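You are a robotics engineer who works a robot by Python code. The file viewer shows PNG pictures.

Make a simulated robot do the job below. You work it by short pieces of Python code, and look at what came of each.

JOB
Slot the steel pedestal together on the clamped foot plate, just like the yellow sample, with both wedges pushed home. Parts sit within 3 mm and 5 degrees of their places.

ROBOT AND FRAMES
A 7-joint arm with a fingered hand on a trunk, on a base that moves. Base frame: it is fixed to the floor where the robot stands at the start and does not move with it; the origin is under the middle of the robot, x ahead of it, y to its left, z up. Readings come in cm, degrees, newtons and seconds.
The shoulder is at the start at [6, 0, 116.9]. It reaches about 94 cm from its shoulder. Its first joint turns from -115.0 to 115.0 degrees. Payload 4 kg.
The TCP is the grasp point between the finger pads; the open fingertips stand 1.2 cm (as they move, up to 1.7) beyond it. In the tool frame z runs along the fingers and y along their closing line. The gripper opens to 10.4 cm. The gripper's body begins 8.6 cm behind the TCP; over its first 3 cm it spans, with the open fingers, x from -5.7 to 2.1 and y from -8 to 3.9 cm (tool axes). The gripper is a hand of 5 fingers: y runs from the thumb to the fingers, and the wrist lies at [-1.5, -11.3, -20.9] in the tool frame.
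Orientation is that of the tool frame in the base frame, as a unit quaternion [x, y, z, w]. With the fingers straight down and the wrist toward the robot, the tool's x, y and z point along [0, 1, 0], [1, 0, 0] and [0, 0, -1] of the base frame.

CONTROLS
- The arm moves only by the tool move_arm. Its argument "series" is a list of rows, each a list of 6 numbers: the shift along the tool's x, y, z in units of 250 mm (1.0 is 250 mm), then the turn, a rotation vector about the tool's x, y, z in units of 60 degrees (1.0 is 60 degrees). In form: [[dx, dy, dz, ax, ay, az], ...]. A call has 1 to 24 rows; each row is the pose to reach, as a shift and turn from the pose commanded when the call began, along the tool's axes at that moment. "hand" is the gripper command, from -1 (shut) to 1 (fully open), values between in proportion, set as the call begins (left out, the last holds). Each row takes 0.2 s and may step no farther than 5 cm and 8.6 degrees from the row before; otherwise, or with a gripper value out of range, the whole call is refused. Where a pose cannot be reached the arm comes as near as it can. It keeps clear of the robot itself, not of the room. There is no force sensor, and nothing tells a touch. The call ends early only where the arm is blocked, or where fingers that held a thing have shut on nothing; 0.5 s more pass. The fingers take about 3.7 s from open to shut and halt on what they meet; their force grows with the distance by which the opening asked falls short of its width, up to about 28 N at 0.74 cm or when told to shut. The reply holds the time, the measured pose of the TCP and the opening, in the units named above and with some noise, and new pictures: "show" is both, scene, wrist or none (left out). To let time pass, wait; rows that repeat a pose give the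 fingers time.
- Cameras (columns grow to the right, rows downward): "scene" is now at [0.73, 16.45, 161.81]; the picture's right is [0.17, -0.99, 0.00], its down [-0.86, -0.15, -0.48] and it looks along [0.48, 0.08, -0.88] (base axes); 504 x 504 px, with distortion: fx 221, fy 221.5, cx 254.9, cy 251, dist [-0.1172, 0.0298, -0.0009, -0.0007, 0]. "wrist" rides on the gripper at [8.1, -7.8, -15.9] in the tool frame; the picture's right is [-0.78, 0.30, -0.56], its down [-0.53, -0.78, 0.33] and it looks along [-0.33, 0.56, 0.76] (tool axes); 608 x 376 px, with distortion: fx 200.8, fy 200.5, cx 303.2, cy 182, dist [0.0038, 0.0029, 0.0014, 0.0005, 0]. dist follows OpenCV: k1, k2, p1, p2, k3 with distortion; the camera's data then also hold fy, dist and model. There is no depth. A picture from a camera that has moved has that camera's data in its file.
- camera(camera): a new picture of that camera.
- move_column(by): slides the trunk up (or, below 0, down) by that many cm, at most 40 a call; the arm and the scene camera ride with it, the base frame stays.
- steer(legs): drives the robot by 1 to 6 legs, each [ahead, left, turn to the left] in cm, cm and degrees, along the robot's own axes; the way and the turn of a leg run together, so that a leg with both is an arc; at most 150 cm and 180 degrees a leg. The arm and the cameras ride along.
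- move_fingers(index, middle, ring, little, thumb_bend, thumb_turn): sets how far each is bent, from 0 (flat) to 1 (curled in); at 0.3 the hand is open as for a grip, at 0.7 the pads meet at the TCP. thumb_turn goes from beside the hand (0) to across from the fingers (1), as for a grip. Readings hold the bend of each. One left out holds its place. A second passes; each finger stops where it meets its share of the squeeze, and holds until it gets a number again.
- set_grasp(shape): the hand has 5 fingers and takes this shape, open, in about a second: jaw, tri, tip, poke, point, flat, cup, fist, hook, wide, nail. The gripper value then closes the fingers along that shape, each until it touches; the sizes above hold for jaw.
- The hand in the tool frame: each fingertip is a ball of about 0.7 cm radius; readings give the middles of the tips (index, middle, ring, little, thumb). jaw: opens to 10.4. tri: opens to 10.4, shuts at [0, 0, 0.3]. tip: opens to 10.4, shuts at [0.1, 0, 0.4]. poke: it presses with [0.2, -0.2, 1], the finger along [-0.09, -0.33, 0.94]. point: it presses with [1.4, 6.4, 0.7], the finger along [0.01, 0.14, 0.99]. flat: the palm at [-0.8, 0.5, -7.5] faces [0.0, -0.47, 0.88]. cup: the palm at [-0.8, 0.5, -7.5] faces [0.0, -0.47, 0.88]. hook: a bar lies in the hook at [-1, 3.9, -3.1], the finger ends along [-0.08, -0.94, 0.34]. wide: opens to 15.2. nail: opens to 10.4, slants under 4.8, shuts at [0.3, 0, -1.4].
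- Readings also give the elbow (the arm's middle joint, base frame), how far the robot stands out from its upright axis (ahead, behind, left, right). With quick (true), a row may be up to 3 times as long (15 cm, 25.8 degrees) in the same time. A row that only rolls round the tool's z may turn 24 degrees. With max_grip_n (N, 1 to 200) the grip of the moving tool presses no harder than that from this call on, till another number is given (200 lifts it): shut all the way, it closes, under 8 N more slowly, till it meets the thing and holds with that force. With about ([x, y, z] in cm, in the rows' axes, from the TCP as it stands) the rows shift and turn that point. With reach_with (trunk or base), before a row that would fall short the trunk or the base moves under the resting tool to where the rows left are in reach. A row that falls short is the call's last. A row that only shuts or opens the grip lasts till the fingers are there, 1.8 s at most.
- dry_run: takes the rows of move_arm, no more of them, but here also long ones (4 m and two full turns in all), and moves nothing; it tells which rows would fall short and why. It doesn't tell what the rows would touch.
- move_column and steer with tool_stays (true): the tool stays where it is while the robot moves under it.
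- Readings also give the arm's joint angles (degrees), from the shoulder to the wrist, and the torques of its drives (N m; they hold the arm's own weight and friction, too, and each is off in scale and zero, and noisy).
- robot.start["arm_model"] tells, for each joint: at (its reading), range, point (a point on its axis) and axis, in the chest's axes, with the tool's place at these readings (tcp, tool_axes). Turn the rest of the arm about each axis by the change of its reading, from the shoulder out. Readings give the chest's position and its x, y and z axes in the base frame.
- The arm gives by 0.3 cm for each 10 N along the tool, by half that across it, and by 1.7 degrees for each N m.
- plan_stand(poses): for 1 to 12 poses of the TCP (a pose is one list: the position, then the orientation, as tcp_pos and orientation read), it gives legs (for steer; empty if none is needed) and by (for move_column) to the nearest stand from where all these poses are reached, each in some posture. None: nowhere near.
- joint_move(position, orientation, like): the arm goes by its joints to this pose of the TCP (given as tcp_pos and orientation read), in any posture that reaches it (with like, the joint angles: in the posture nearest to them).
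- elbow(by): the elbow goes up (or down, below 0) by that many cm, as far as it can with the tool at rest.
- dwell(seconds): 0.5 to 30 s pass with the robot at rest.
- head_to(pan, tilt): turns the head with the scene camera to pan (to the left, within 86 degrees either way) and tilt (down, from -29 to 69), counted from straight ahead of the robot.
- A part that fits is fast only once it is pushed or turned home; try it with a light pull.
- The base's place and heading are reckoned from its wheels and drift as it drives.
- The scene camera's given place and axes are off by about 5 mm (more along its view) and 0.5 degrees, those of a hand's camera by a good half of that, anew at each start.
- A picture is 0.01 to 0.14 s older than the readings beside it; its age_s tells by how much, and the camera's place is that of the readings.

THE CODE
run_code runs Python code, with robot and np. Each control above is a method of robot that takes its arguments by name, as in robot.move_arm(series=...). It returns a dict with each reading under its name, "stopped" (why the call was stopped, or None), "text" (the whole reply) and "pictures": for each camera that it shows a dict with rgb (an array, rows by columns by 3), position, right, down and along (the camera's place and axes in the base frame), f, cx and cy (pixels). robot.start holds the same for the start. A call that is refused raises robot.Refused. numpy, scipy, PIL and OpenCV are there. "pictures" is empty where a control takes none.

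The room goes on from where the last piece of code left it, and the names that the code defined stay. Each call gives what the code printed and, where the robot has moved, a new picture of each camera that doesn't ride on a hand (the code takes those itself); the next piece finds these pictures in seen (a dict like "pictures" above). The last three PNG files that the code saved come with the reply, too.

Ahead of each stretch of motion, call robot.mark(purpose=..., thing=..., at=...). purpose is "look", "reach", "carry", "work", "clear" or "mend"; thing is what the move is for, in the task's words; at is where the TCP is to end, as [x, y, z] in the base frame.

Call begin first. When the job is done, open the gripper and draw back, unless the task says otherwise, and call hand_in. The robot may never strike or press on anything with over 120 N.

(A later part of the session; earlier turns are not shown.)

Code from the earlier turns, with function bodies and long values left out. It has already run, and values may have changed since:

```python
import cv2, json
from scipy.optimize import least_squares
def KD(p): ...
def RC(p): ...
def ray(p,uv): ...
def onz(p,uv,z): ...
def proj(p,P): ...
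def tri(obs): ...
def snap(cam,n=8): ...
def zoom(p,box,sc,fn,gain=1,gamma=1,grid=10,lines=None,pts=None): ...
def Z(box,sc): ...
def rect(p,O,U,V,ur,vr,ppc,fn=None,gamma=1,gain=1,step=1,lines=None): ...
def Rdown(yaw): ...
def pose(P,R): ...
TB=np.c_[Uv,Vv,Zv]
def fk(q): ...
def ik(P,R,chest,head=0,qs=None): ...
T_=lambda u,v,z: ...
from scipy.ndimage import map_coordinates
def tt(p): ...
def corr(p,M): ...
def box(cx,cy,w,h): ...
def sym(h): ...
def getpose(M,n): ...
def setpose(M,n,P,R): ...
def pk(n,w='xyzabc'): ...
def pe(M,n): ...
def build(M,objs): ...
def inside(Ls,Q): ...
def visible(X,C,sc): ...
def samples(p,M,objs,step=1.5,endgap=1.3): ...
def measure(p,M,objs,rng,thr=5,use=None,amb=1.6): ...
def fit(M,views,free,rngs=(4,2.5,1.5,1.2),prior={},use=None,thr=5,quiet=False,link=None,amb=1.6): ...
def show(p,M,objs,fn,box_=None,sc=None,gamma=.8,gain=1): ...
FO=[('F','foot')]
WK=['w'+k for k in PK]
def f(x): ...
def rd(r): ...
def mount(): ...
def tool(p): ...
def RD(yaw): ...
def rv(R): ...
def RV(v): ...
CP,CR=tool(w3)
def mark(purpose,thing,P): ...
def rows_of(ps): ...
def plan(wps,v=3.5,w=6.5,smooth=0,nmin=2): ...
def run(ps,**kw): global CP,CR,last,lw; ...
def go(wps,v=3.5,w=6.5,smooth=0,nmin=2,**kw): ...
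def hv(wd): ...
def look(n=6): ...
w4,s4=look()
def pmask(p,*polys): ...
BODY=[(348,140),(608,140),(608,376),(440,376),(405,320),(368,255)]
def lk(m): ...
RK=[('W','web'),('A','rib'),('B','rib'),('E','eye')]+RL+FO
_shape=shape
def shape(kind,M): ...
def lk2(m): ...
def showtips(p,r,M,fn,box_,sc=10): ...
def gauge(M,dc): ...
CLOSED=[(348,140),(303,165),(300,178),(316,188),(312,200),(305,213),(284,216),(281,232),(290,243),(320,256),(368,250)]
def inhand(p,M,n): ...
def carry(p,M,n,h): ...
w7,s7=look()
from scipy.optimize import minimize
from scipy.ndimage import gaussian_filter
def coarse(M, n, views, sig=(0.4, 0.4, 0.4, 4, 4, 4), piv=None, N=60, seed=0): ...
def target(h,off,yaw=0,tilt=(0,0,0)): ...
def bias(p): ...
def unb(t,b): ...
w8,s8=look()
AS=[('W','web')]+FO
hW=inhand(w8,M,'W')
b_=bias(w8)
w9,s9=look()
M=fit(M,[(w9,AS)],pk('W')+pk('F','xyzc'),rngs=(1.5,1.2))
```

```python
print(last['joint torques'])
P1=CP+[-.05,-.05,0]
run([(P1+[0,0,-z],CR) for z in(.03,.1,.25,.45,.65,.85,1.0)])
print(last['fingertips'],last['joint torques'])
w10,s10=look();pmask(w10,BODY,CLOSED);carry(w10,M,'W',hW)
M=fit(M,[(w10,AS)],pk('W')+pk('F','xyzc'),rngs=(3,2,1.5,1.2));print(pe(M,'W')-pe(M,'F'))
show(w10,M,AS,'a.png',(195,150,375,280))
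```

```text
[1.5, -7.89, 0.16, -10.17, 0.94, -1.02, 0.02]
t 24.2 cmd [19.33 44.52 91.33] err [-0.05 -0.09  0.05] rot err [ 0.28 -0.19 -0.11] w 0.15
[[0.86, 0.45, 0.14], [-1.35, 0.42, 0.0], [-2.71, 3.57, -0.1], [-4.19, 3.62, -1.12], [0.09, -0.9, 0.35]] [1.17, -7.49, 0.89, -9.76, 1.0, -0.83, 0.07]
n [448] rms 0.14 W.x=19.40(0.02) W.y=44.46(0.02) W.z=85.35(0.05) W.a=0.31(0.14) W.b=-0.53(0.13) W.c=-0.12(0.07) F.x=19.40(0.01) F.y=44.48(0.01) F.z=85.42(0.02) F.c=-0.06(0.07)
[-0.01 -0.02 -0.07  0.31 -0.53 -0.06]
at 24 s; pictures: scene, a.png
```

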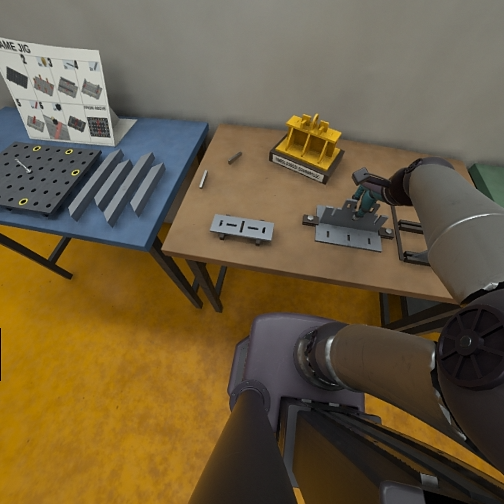

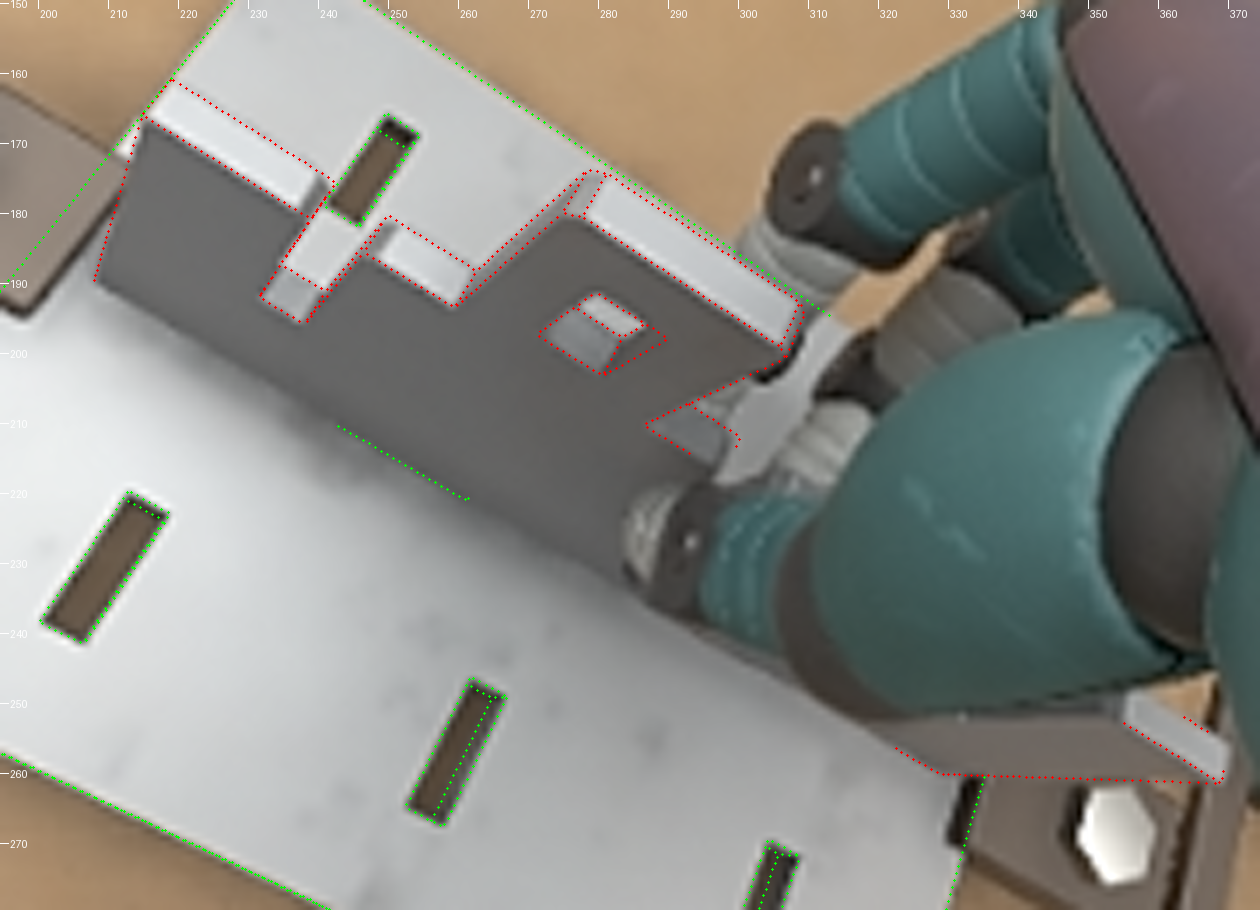

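```python
run([(CP+[0,0,-z],CR) for z in(.1,.2)]);print(last['joint torques'])
mark('clear','web plate',CP+[0,0,9])
r=robot.move_fingers(index=.6,middle=.6,thumb_bend=.6);print(r['fingertips'])
w11,s11=look();pmask(w11,BODY,CLOSED);w11['mask']|=w4['mask']
M=fit(M,[(w11,AS)],pk('W')+pk('F','xyzc'),rngs=(3,2,1.5,1.2));print(pe(M,'W')-pe(M,'F'))
chest=np.array([12.54,-7.92,91.85])
def ikt(P,R,qs=None): 
    q,e=ik(TB@P,TB@R,chest,47.47,qs);return q.round(0),round(e,2)
def ribgrip(n,lean=25,d=2.3,dep=1.5):
    R=RV([0,lean,0])@RD(0);P=np.array([M[n+'.x']+d,M[n+'.y'],M[n+'.z']+7-dep]);return P-R@[0,-.05,.3],R
for n,du in(('A',-6),('B',6),('E',0)):
    P,R=ribgrip(n);print(n,P,R[:,2],ikt(P,R),ikt(P+[0,0,10],R));h=(R.T@(getpose(M,n)[0]-P),R.T)
    for yaw in(90,-90): print('  ',yaw,ikt(*target(h,(du,0,0),yaw)),ikt(*target(h,(du,0,13),yaw)))
```

```text
t 24.6 cmd [19.33 44.52 91.13] err [-0.03 -0.11  0.21] rot err [ 0.29 -0.16 -0.09] w 0.15
[2.0, -7.11, 0.28, -9.59, 0.7, -0.74, -0.01]
[[0.61, 1.97, 0.4], [-1.08, 2.03, 0.37], [-2.71, 3.76, 0.05], [-4.34, 4.2, -1.24], [-0.33, -2.14, 0.26]]
n [389] rms 0.14 W.x=19.38(0.02) W.y=44.58(0.03) W.z=85.13(0.09) W.a=0.27(0.22) W.b=-0.16(0.20) W.c=0.10(0.13) F.x=19.34(0.01) F.y=44.57(0.01) F.z=85.34(0.02) F.c=0.00(0.07)
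[ 0.03  0.01 -0.21  0.27 -0.16  0.1 ]
A [45.24 37.65 91.16] [-0.42  0.   -0.91] (array([ 68.,  22.,  -0.,  94.,  45.,  76., -74.]), np.float64(0.0)) (array([ 68.,  17.,  -0.,  83.,  43.,  87., -63.]), np.float64(0.0))
   90 (array([ 14.,  29.,   1.,  83.,  31.,  99., -97.]), np.float64(0.0)) (array([ 14.,  24.,   2.,  68.,  35., 115., -86.]), np.float64(0.0))
   -90 (array([-23.,  -7.,   3., 126., 133., -68., -32.]), np.float64(0.0)) (array([-21., -14.,   5., 110., -43.,  84., 130.]), np.float64(0.0))
B [52.7  59.66 91.16] [-0.42  0.   -0.91] (array([ 52.,  52.,   1.,  44.,  43.,  78., -49.]), np.float64(0.0)) (array([ 52.,  54.,   1.,  25.,  42.,  91., -37.]), np.float64(0.0))
   90 (array([  26.,   35.,    1.,   74.,   25.,  107., -106.]), np.float64(0.0)) (array([ 59.,  44.,  70.,  62.,   1., 115., -71.]), np.float64(1.44))
   -90 (array([  3., -13.,   3., 131., 129., -50., -51.]), np.float64(0.0)) (array([ -0., -18.,   0., 112., -41.,  69., 110.]), np.float64(0.78))
E [60.18 37.67 91.16] [-0.42  0.   -0.91] (array([ 74.,  44.,   1.,  58.,  42.,  89., -69.]), np.float64(0.0)) (array([ 74.,  42.,   1.,  45.,  42., 100., -59.]), np.float64(0.0))
   90 (array([  20.,   31.,    1.,   79.,   28.,  103., -102.]), np.float64(0.0)) (array([ 41.,  31.,  37.,  64.,  20., 115., -80.]), np.float64(0.03))
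   -90 (array([-10., -11.,   4., 130., 130., -60., -41.]), np.float64(0.0)) (array([-13., -18.,   1., 112., -43.,  77., 121.]), np.float64(0.07))
at 26 s; pictures: scene
```

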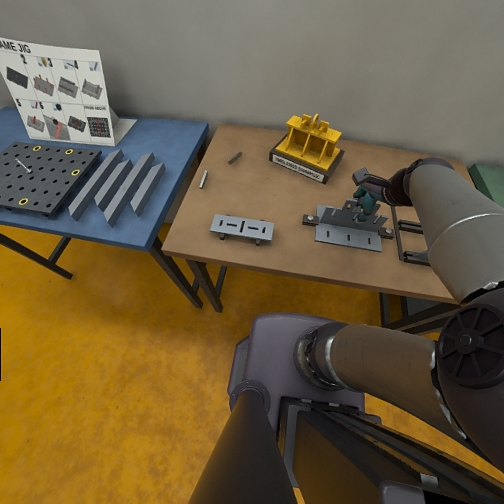

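```python
setpose(M,'F',(19.39,44.6,85.4),(0,0,0));setpose(M,'W',(19.39,44.6,85.4),(0,0,0));M['H']=7.
go([(CP+[0,0,8.5],CR)],v=3)
GA=ribgrip('A',18,2.35,1.7)
mark('reach','first rib',GA[0])
go([(GA[0]+[-5,0,8.3],GA[1]),(GA[0]+[1,0,5.2],GA[1])],smooth=.8,v=3,hand=hv(2.8))
print(last['shape'],last['fingertips'],last['joint angles'])
TRI=[(348,140),(308,157),(285,192),(288,207),(312,220),(303,232),(282,227),(277,242),(288,262),(325,275),(368,255)]
w12,s12=look();pmask(w12,BODY,TRI)
m=fit(M,[(w12,RK)],pk('A','xyzc'),rngs=(3,2,1.5,1.2),use=['A']);print(pe(M,'A'))
show(w12,m,RK,'a.png',(0,0,608,376),2)
```

```text
t 27.8 cmd [19.33 44.52 99.63] err [ 0.13 -0.08  0.09] rot err [ 0.45 -0.15 -0.13] w 2.68
t 31.2 cmd [46.25 37.65 96.18] err [ 0.29 -0.06 -0.12] rot err [ 0.17  0.04 -0.12] w 2.77
tri [[0.9, 2.05, 0.41], [-1.01, 2.11, 0.42], [-2.55, -0.88, -5.59], [-3.66, -0.93, -6.04], [0.01, -2.18, 0.34]] [39.5, 19.2, -35.8, 90.0, 52.1, 83.3, -77.8]
n [94] rms 0.13 A.x=42.94(0.03) A.y=37.64(0.07) A.z=85.23(0.18) A.c=-0.37(0.28)
[42.81 37.6  85.39  0.02  0.   -0.13]
at 31 s; pictures: scene, a.png
```

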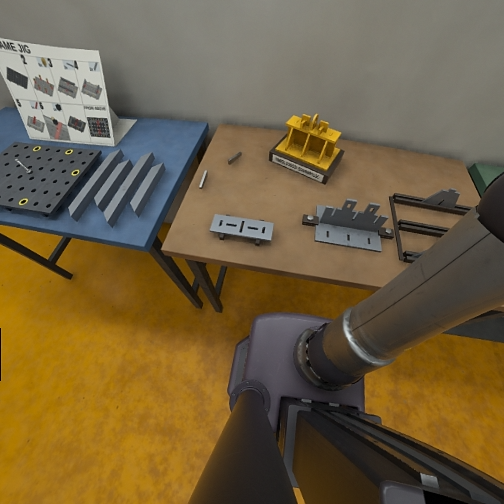

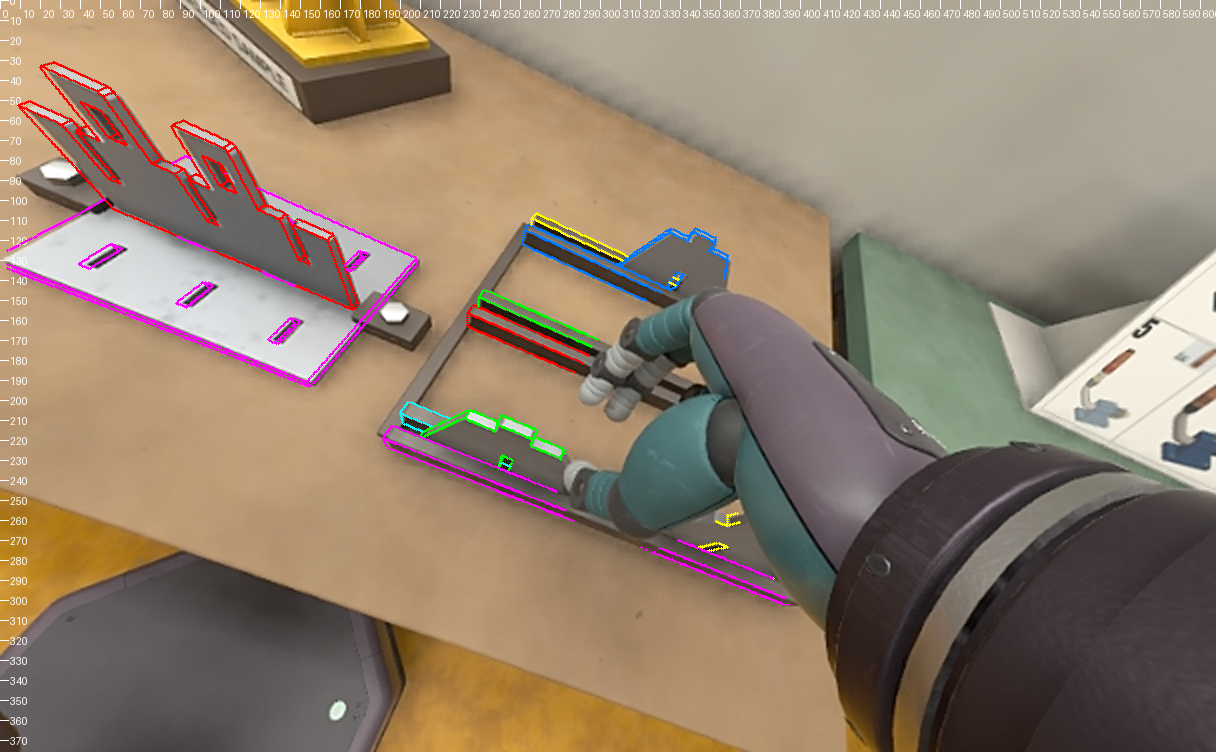

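```python
M['A.x']=42.92;M['A.y']=37.6
GA=unb(ribgrip('A',18,2.35,1.7),bias(w12))
go([GA],v=1.8)
run([(CP,CR)],hand=-1);print(last['fingertips'],last['bend'])
w13=tt(snap('wrist',4));CL2=[(348,140),(303,165),(297,185),(288,200),(286,212),(284,216),(281,232),(290,243),(320,256),(368,250)];pmask(w13,BODY,CL2)
M=fit(M,[(w13,RK)],pk('A'),rngs=(3,2,1.5,1.2),use=['A']);hA=inhand(w13,M,'A');print(hA[0])
show(w13,M,RK,'a.png',(200,130,380,290))
```

```text
t 32.8 cmd [45.07 37.71 91.1 ] err [ 0.05 -0.11 -0.15] rot err [ 0.31  0.01 -0.3 ] w 2.77
t 34.8 cmd [45.07 37.71 91.1 ] err [ 0.04 -0.11 -0.19] rot err [ 0.34  0.04 -0.34] w 0.02
[[0.83, 0.51, 0.52], [-0.84, 0.47, 0.4], [-2.43, -0.76, -6.22], [-3.58, -0.77, -6.75], [-0.04, -0.9, 0.34]] [0.7, 0.71, 0.99, 1.0, 0.68, 1.0]
n [92] rms 0.11 A.x=42.99(0.06) A.y=37.52(0.24) A.z=85.30(0.23) A.a=-1.16(1.23) A.b=-0.01(0.51) A.c=-0.84(0.75)
[ 0.28 -0.12  5.99]
at 35 s; pictures: scene, a.png
```

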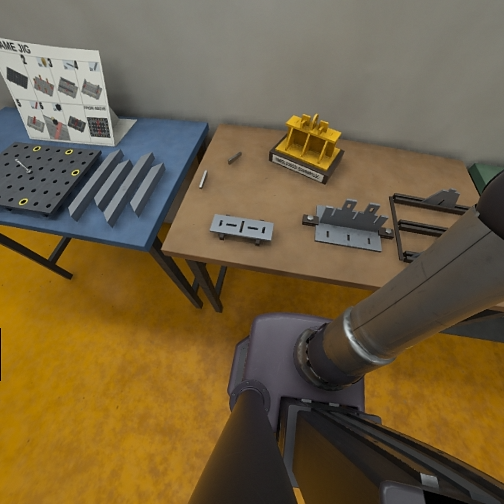

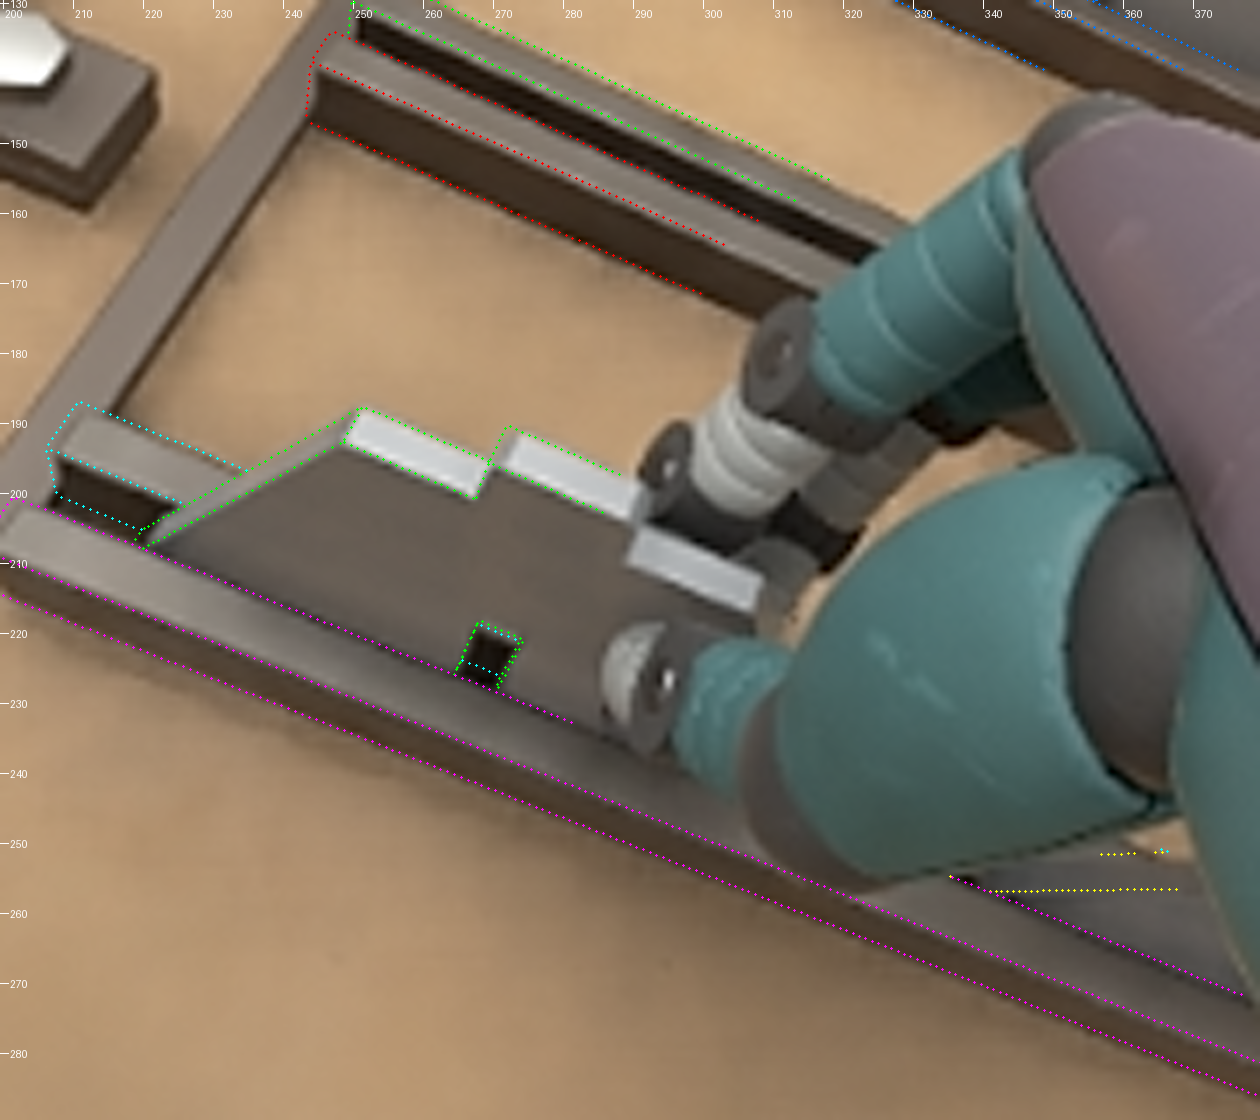

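```python
mark('carry','first rib',target(hA,(6,0,0),90)[0])
go([(CP+[0,0,6],CR)],v=1.8);print(last['fingertips'])
CL2=[(348,140),(303,168),(296,187),(289,191),(291,203),(309,211),(309,219),(284,216),(282,232),(290,241),(320,258),(368,250)]
w14,s14=look();pmask(w14,BODY,CL2);carry(w14,M,'A',hA);AO=[('A','rib')]
M=coarse(M,'A',[(w14,AO)],piv=tool(w14)[0],sig=(.2,.2,.3,4,4,3))
M=fit(M,[(w14,AO)],pk('A'),rngs=(2,1.5,1.2));hA=inhand(w14,M,'A');print(hA[0])
show(w14,M,AO,'a.png',(200,160,330,270));show(s14,M,AO,'b.png',(400,200,504,280))
```

```text
t 36.7 cmd [45.07 37.71 97.1 ] err [ 0.14  0.08 -0.1 ] rot err [0.28 0.25 0.15] w 0.02
[[0.83, 0.51, 0.52], [-0.84, 0.47, 0.4], [-2.62, -0.54, -6.57], [-3.72, -0.55, -7.09], [-0.13, -0.9, 0.34]]
coarse [-0.04 -0.04 -0.06 -4.6  -4.45 -0.04] [-114, -114, -114, -114, -114]
n [169] rms 0.21 A.x=43.38(0.03) A.y=37.08(0.04) A.z=91.60(0.12) A.a=-5.35(0.24) A.b=-3.00(0.34) A.c=1.40(0.25)
[ 0.06 -0.72  5.7 ]
at 37 s; pictures: scene, a.png, b.png
```

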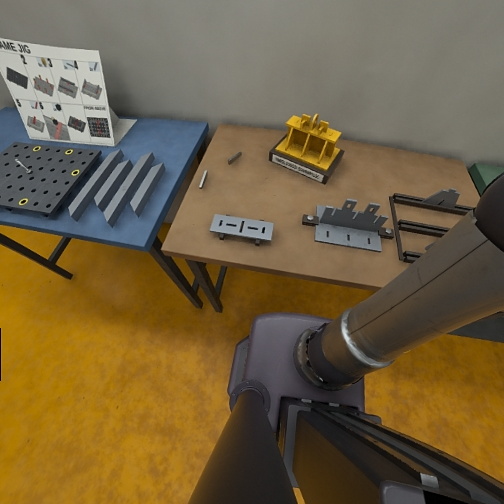

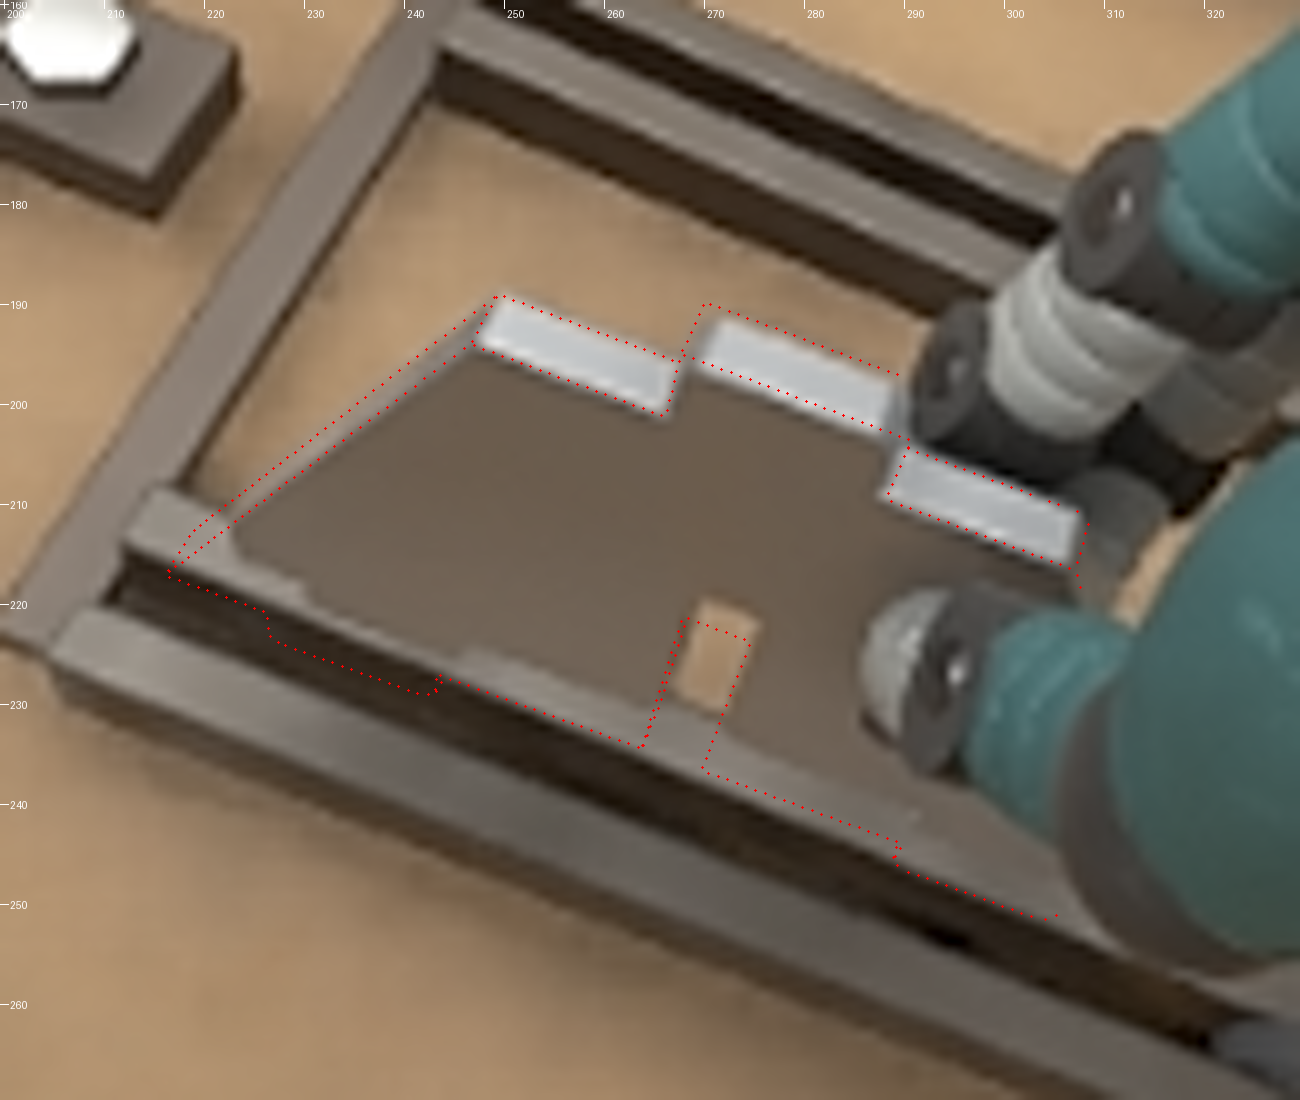

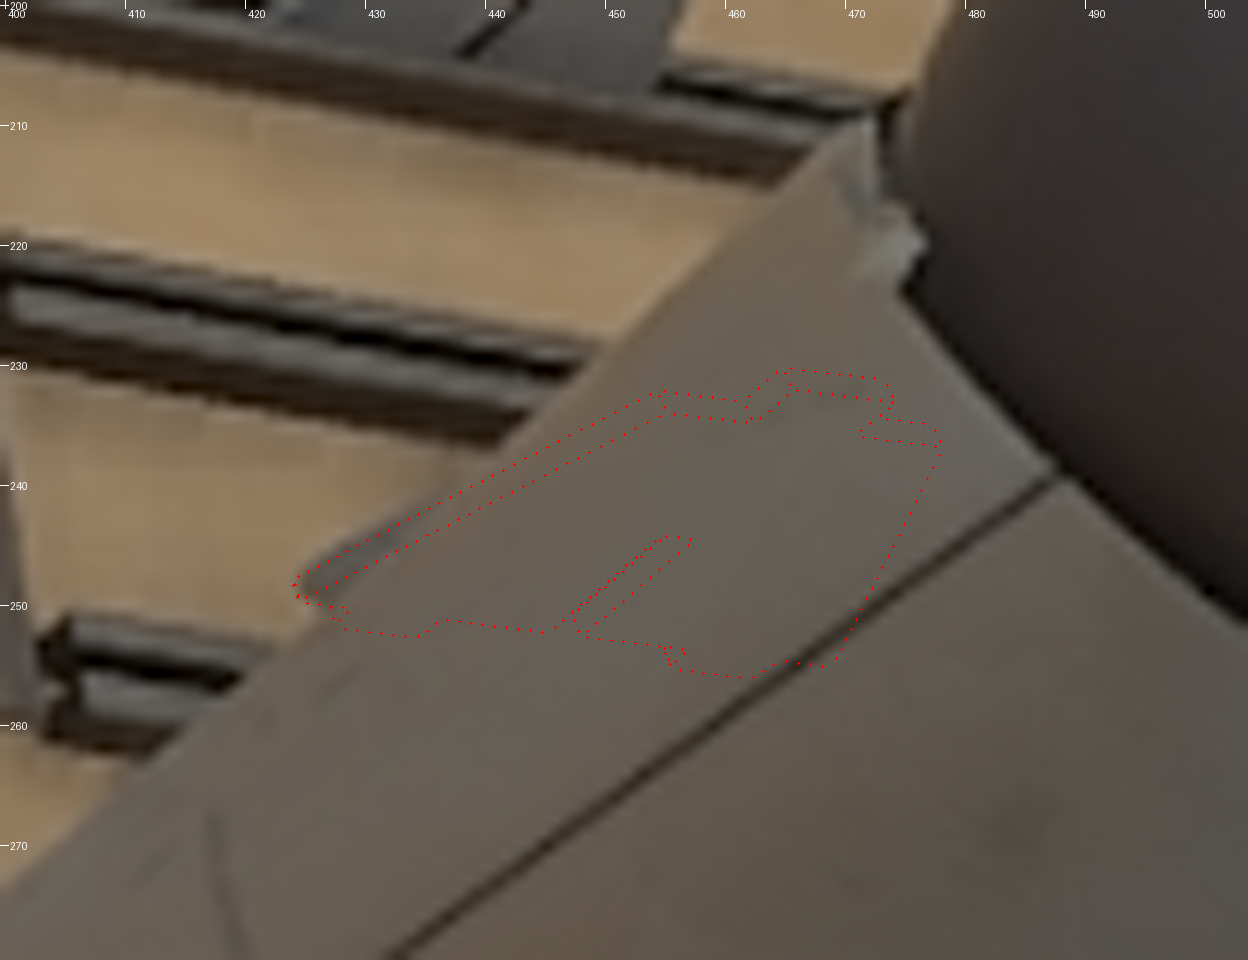

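```python
def pnp(M,n,obs,free='xyzabc'):
    ks=pk(n,free)
    def f(x):
        m=dict(M);m.update(zip(ks,x));P,R=getpose(m,n);return np.concatenate([proj(corr(p,m),P+R@np.array(X))[0]-uv for p,X,uv in obs])
    s=least_squares(f,[M[k] for k in ks]);M=dict(M);M.update(zip(ks,map(float,s.x)));print('pnp',pe(M,n),s.fun);return M
def shape(kind,M):
    if kind=='rail': return [box(0,0,M['railL'],M['railw'])],(-M['railh'],0),np.eye(3)
    Ls,c,R=_shape(kind,M)
    if kind=='rib':
        h=list(Ls[0][:len(Ls[0])//2-1]);c3=M['ch3'];top=M['H']+M['th'];Ls=[sym(h+[(M['tw']/2,top-c3),(M['tw']/2-c3,top)])]
    return Ls,c,R
M.update(ch3=.15,rh0=.8,rB=5.6,tw=2.)
z=Z((200,160),10);y=-.28
M=pnp(M,'A',[(w14,X,z(*u)) for X,u in[((-2.78,y,7),(474,347)),((-1,y,7),(666,416)),((1,y,7),(881,497)),((2.78,y,7),(1073,564)),((-.36,y,3.5),(702,597)),((.36,y,3.5),(760,620)),((-2.8,y,0),(457,648)),((-4.8,y,0),(305,588))]])
M=fit(M,[(w14,AO)],pk('A')+['rB','rh0','rs','th','ch3'],rngs=(1.5,1.2),prior={'rB':.2,'rh0':.3,'rs':.05,'th':.05,'ch3':.05});hA=inhand(w14,M,'A');print(hA[0])
show(w14,M,AO,'a.png',(200,160,330,270))
wp=[(CP+[-3,1,3],CR),target(hA,(12,0,9.2),60),target(hA,(6,0,8.8),90)]
for t in wp: print(t[0],ikt(*t))
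print(robot.dry_run(series=rows_of(plan(wp,3,6,.5)))['text'])
```

```text
pnp [43.49 37.6  91.33 -2.26 -4.03  1.53] [ 0.04  0.    0.13  0.09  0.11 -0.23 -0.14 -0.05 -0.62  0.16  0.25  0.25  0.8  -0.18 -0.54 -0.05]
n [166] rms 0.12 A.x=43.42(0.04) A.y=37.65(0.04) A.z=91.19(0.11) A.a=-2.30(0.22) A.b=-3.74(0.37) A.c=0.94(0.26) rB=5.59(0.08) rh0=0.92(0.15) rs=0.72(0.05) th=1.00(0.02) ch3=0.19(0.02)
[-0.11 -0.15  6.08]
[ 42.07  38.71 100.1 ] (array([ 62.,   9.,  -1.,  92.,  41.,  78., -65.]), np.float64(0.0))
[ 32.57  46.42 100.28] (array([ 42.,  29.,   1.,  68.,  37., 108., -88.]), np.float64(0.0))
[25.5  46.77 99.88] (array([ 38.,  31.,  17.,  66.,  24., 115., -97.]), np.float64(0.01))
every row is in reach
fingertips at the last pose, as now bent (base frame): [[49.7, 16.0, 99.8], [50.8, 17.1, 99.2], [54.7, 19.3, 105.0], [55.5, 20.1, 105.1], [51.4, 15.6, 99.5]]
at 37 s; pictures: scene, a.png
```

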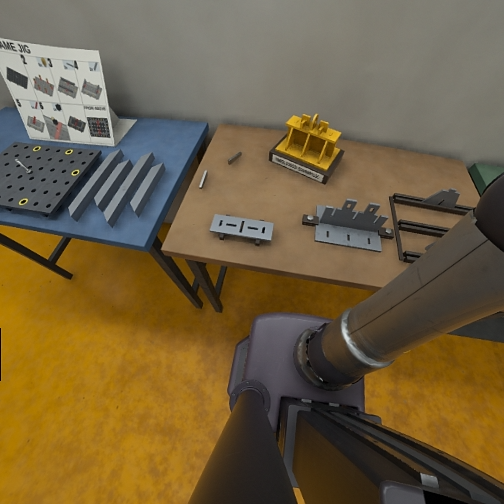

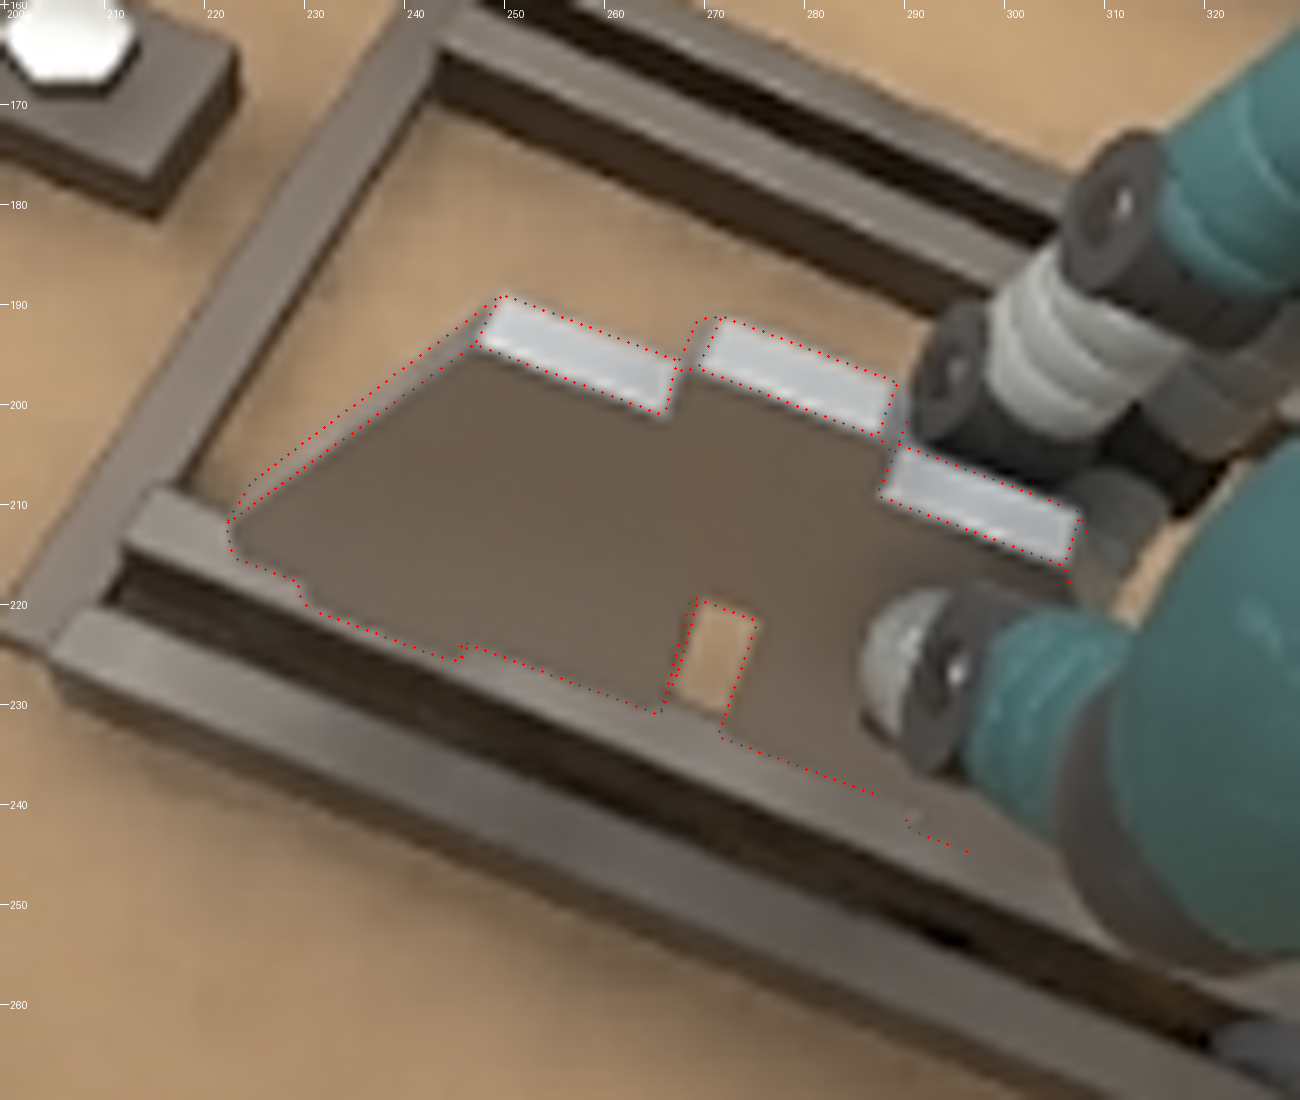

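```python
mark('carry','first rib',target(hA,(-6,0,0),90)[0])
r=robot.move_column(by=7);CP=CP+[0,0,7];chest[2]+=7;print(r['stopped'],rd(r)[0],CP)
wp=[target(hA,(-6,0,12.8),90),target(hA,(-6,0,8.3),90)]
for t in wp: print(t[0],ikt(*t))
ps=plan(wp,2.6,6,.35);d=robot.dry_run(series=rows_of(ps))['text'];print(len(ps),d[:100])
if d.startswith('every'):
    run(ps);print(last['joint angles'],last['fingertips'])
    w15,s15=look();pmask(w15,BODY,CL2);carry(w15,M,'A',hA);AS=[('A','rib'),('W','web')]+FO
    show(w15,M,AS,'a.png',(180,120,380,320));show(s15,M,AS,'b.png',(290,170,400,270))
```

```text
None [ 45.19  37.71 103.92] [ 45.07  37.71 104.1 ]
[ 13.5   46.77 103.88] (array([ 15.,  24.,   1.,  80.,  34., 104., -96.]), np.float64(0.0))
[13.5  46.77 99.38] (array([ 15.,  27.,   1.,  84.,  34.,  98., -99.]), np.float64(0.0))
19 every row is in reach
fingertips at the last pose, as now bent (base frame): [[41.1, 24.2, 99.2], [4
t 43.1 cmd [13.5  46.77 99.38] err [ 0.1  -0.05 -0.1 ] rot err [ 0.23  0.22 -0.25] w 0.02
[9.2, 26.3, -7.9, 84.8, 36.3, 99.9, -102.1] [[1.03, 0.44, 0.42], [-1.02, 0.48, 0.41], [-2.5, -0.46, -6.62], [-3.72, -0.55, -7.09], [-0.13, -0.9, 0.34]]
at 43 s; pictures: scene, a.png, b.png
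```

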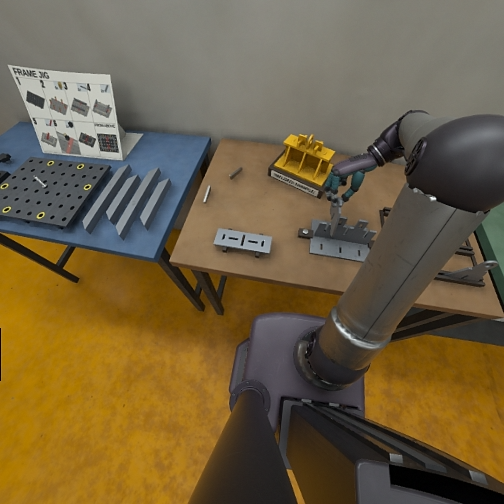

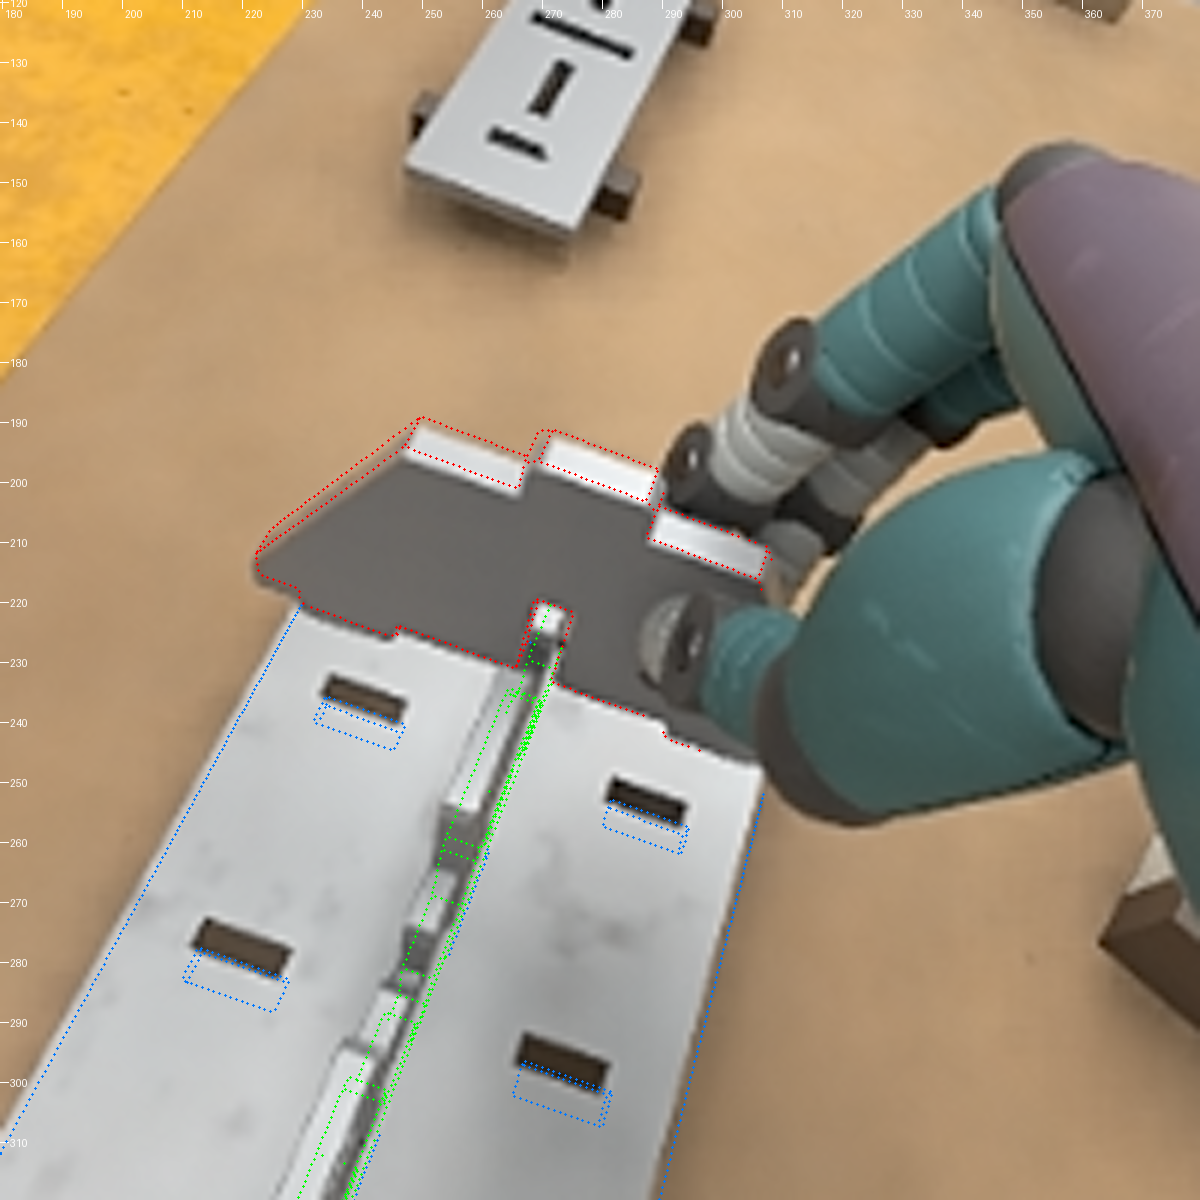

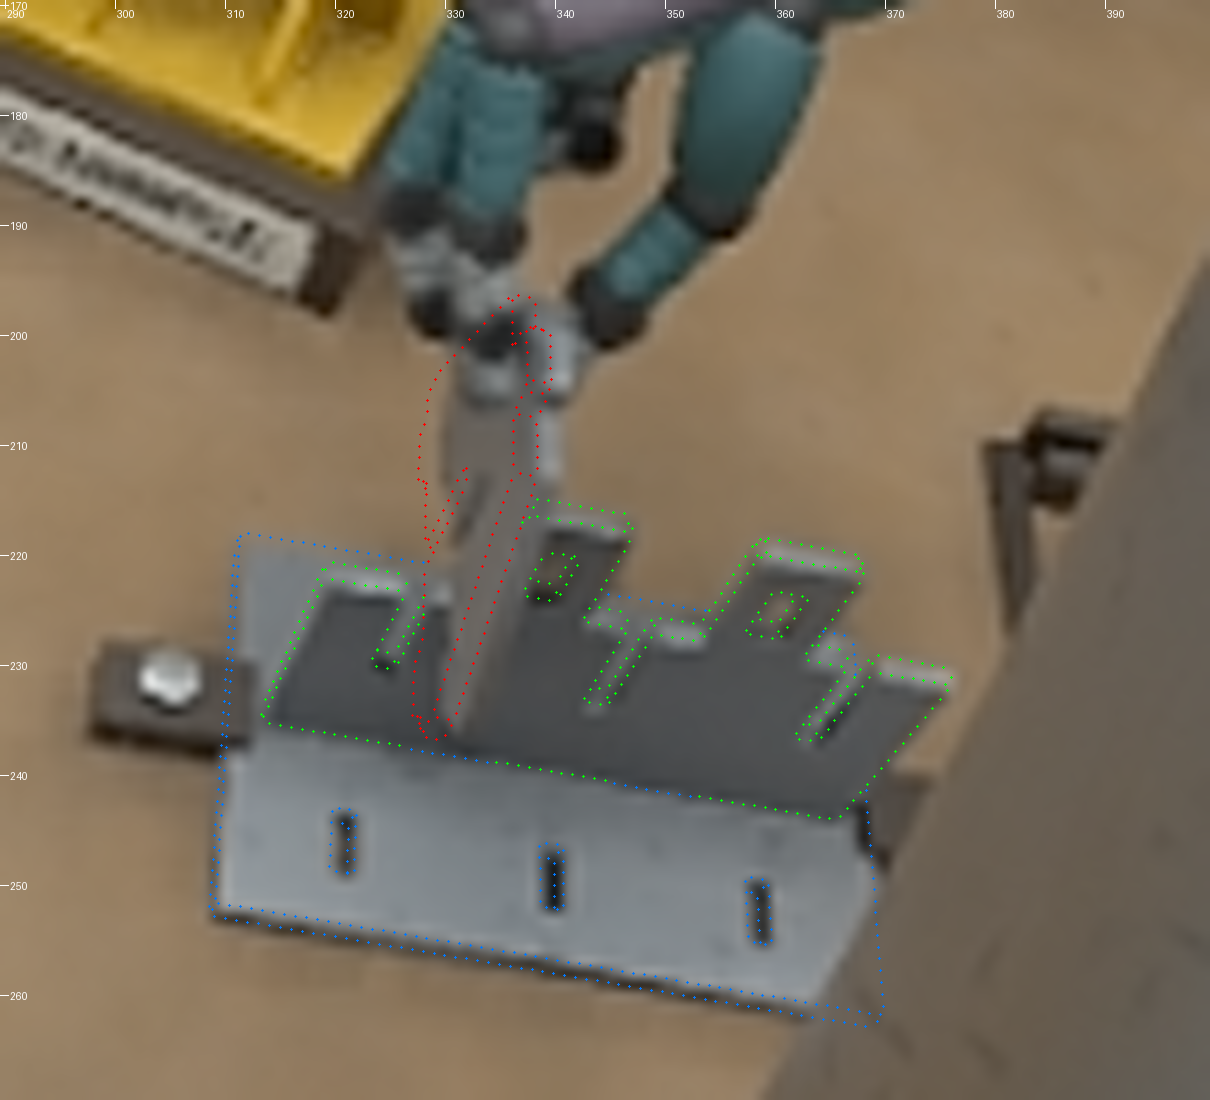

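```python
def bake(p,m,M):
    q=corr(p,m);e=np.array([M[k] for k in WK]);Rt=RC(q).T@RV(e[3:]).T;o=dict(p);o['right'],o['down'],o['along']=Rt.T;o['position']=q['position']-Rt@e[:3];return o
def shift(p,d):
    o=dict(p);o['position']=p['position']+np.array(d);return o
def loc(p,objs,d=(0,0,0),use=('F',),rngs=(3,2,1.5,1.2),rs=.12):
    p1=shift(p,d);m=fit(M,[(p1,objs)],WK,rngs=rngs,use=use,prior={k:(rs if k[1] in 'abc' else .5) for k in WK},quiet=True)
    o=bake(p1,m,M);print('loc: cam shift',o['position']-p['position'],'rot',rv(RC(o).T@RC(p)));return o
def rel(n,off,yaw):
    P,R=getpose(M,n);FP,FR=getpose(M,'F');e=np.r_[P-FP-off,rv(R@RV([0,0,-yaw]))];print('rel',n,e);return e
DR=np.array([.65,0,0])
w15b=loc(w15,AS,DR);carry(w15b,M,'A',hA)
M=fit(M,[(w15b,AS)],pk('A'),rngs=(2.5,1.5,1.2),use=['A']);rel('A',(-6,0,0),90)
M=fit(M,[(w15b,AS)],pk('W','xyac'),rngs=(2,1.5,1.2),use=['W']);rel('W',(0,0,0),0)
show(w15b,M,AS,'a.png',(170,170,330,376));show(s15,M,AS,'b.png',(290,170,400,270));zoom(w15,(0,0,608,376),2,'w.png',grid=50)
```

```text
loc: cam shift [0.56 0.23 0.13] rot [-0.   -0.07  0.17]
n [156] rms 0.10 A.x=14.09(0.04) A.y=44.73(0.04) A.z=93.65(0.12) A.a=0.26(0.20) A.b=0.23(0.31) A.c=91.67(0.23)
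rel A [ 0.7   0.13  8.25 -0.24  0.26  1.67]
n [146] rms 0.24 W.x=19.49(0.01) W.y=44.56(0.02) W.a=0.03(0.12) W.c=0.31(0.14)
rel W [ 0.1  -0.04  0.    0.03  0.    0.31]
at 43 s; pictures: a.png, b.png, w.png
```

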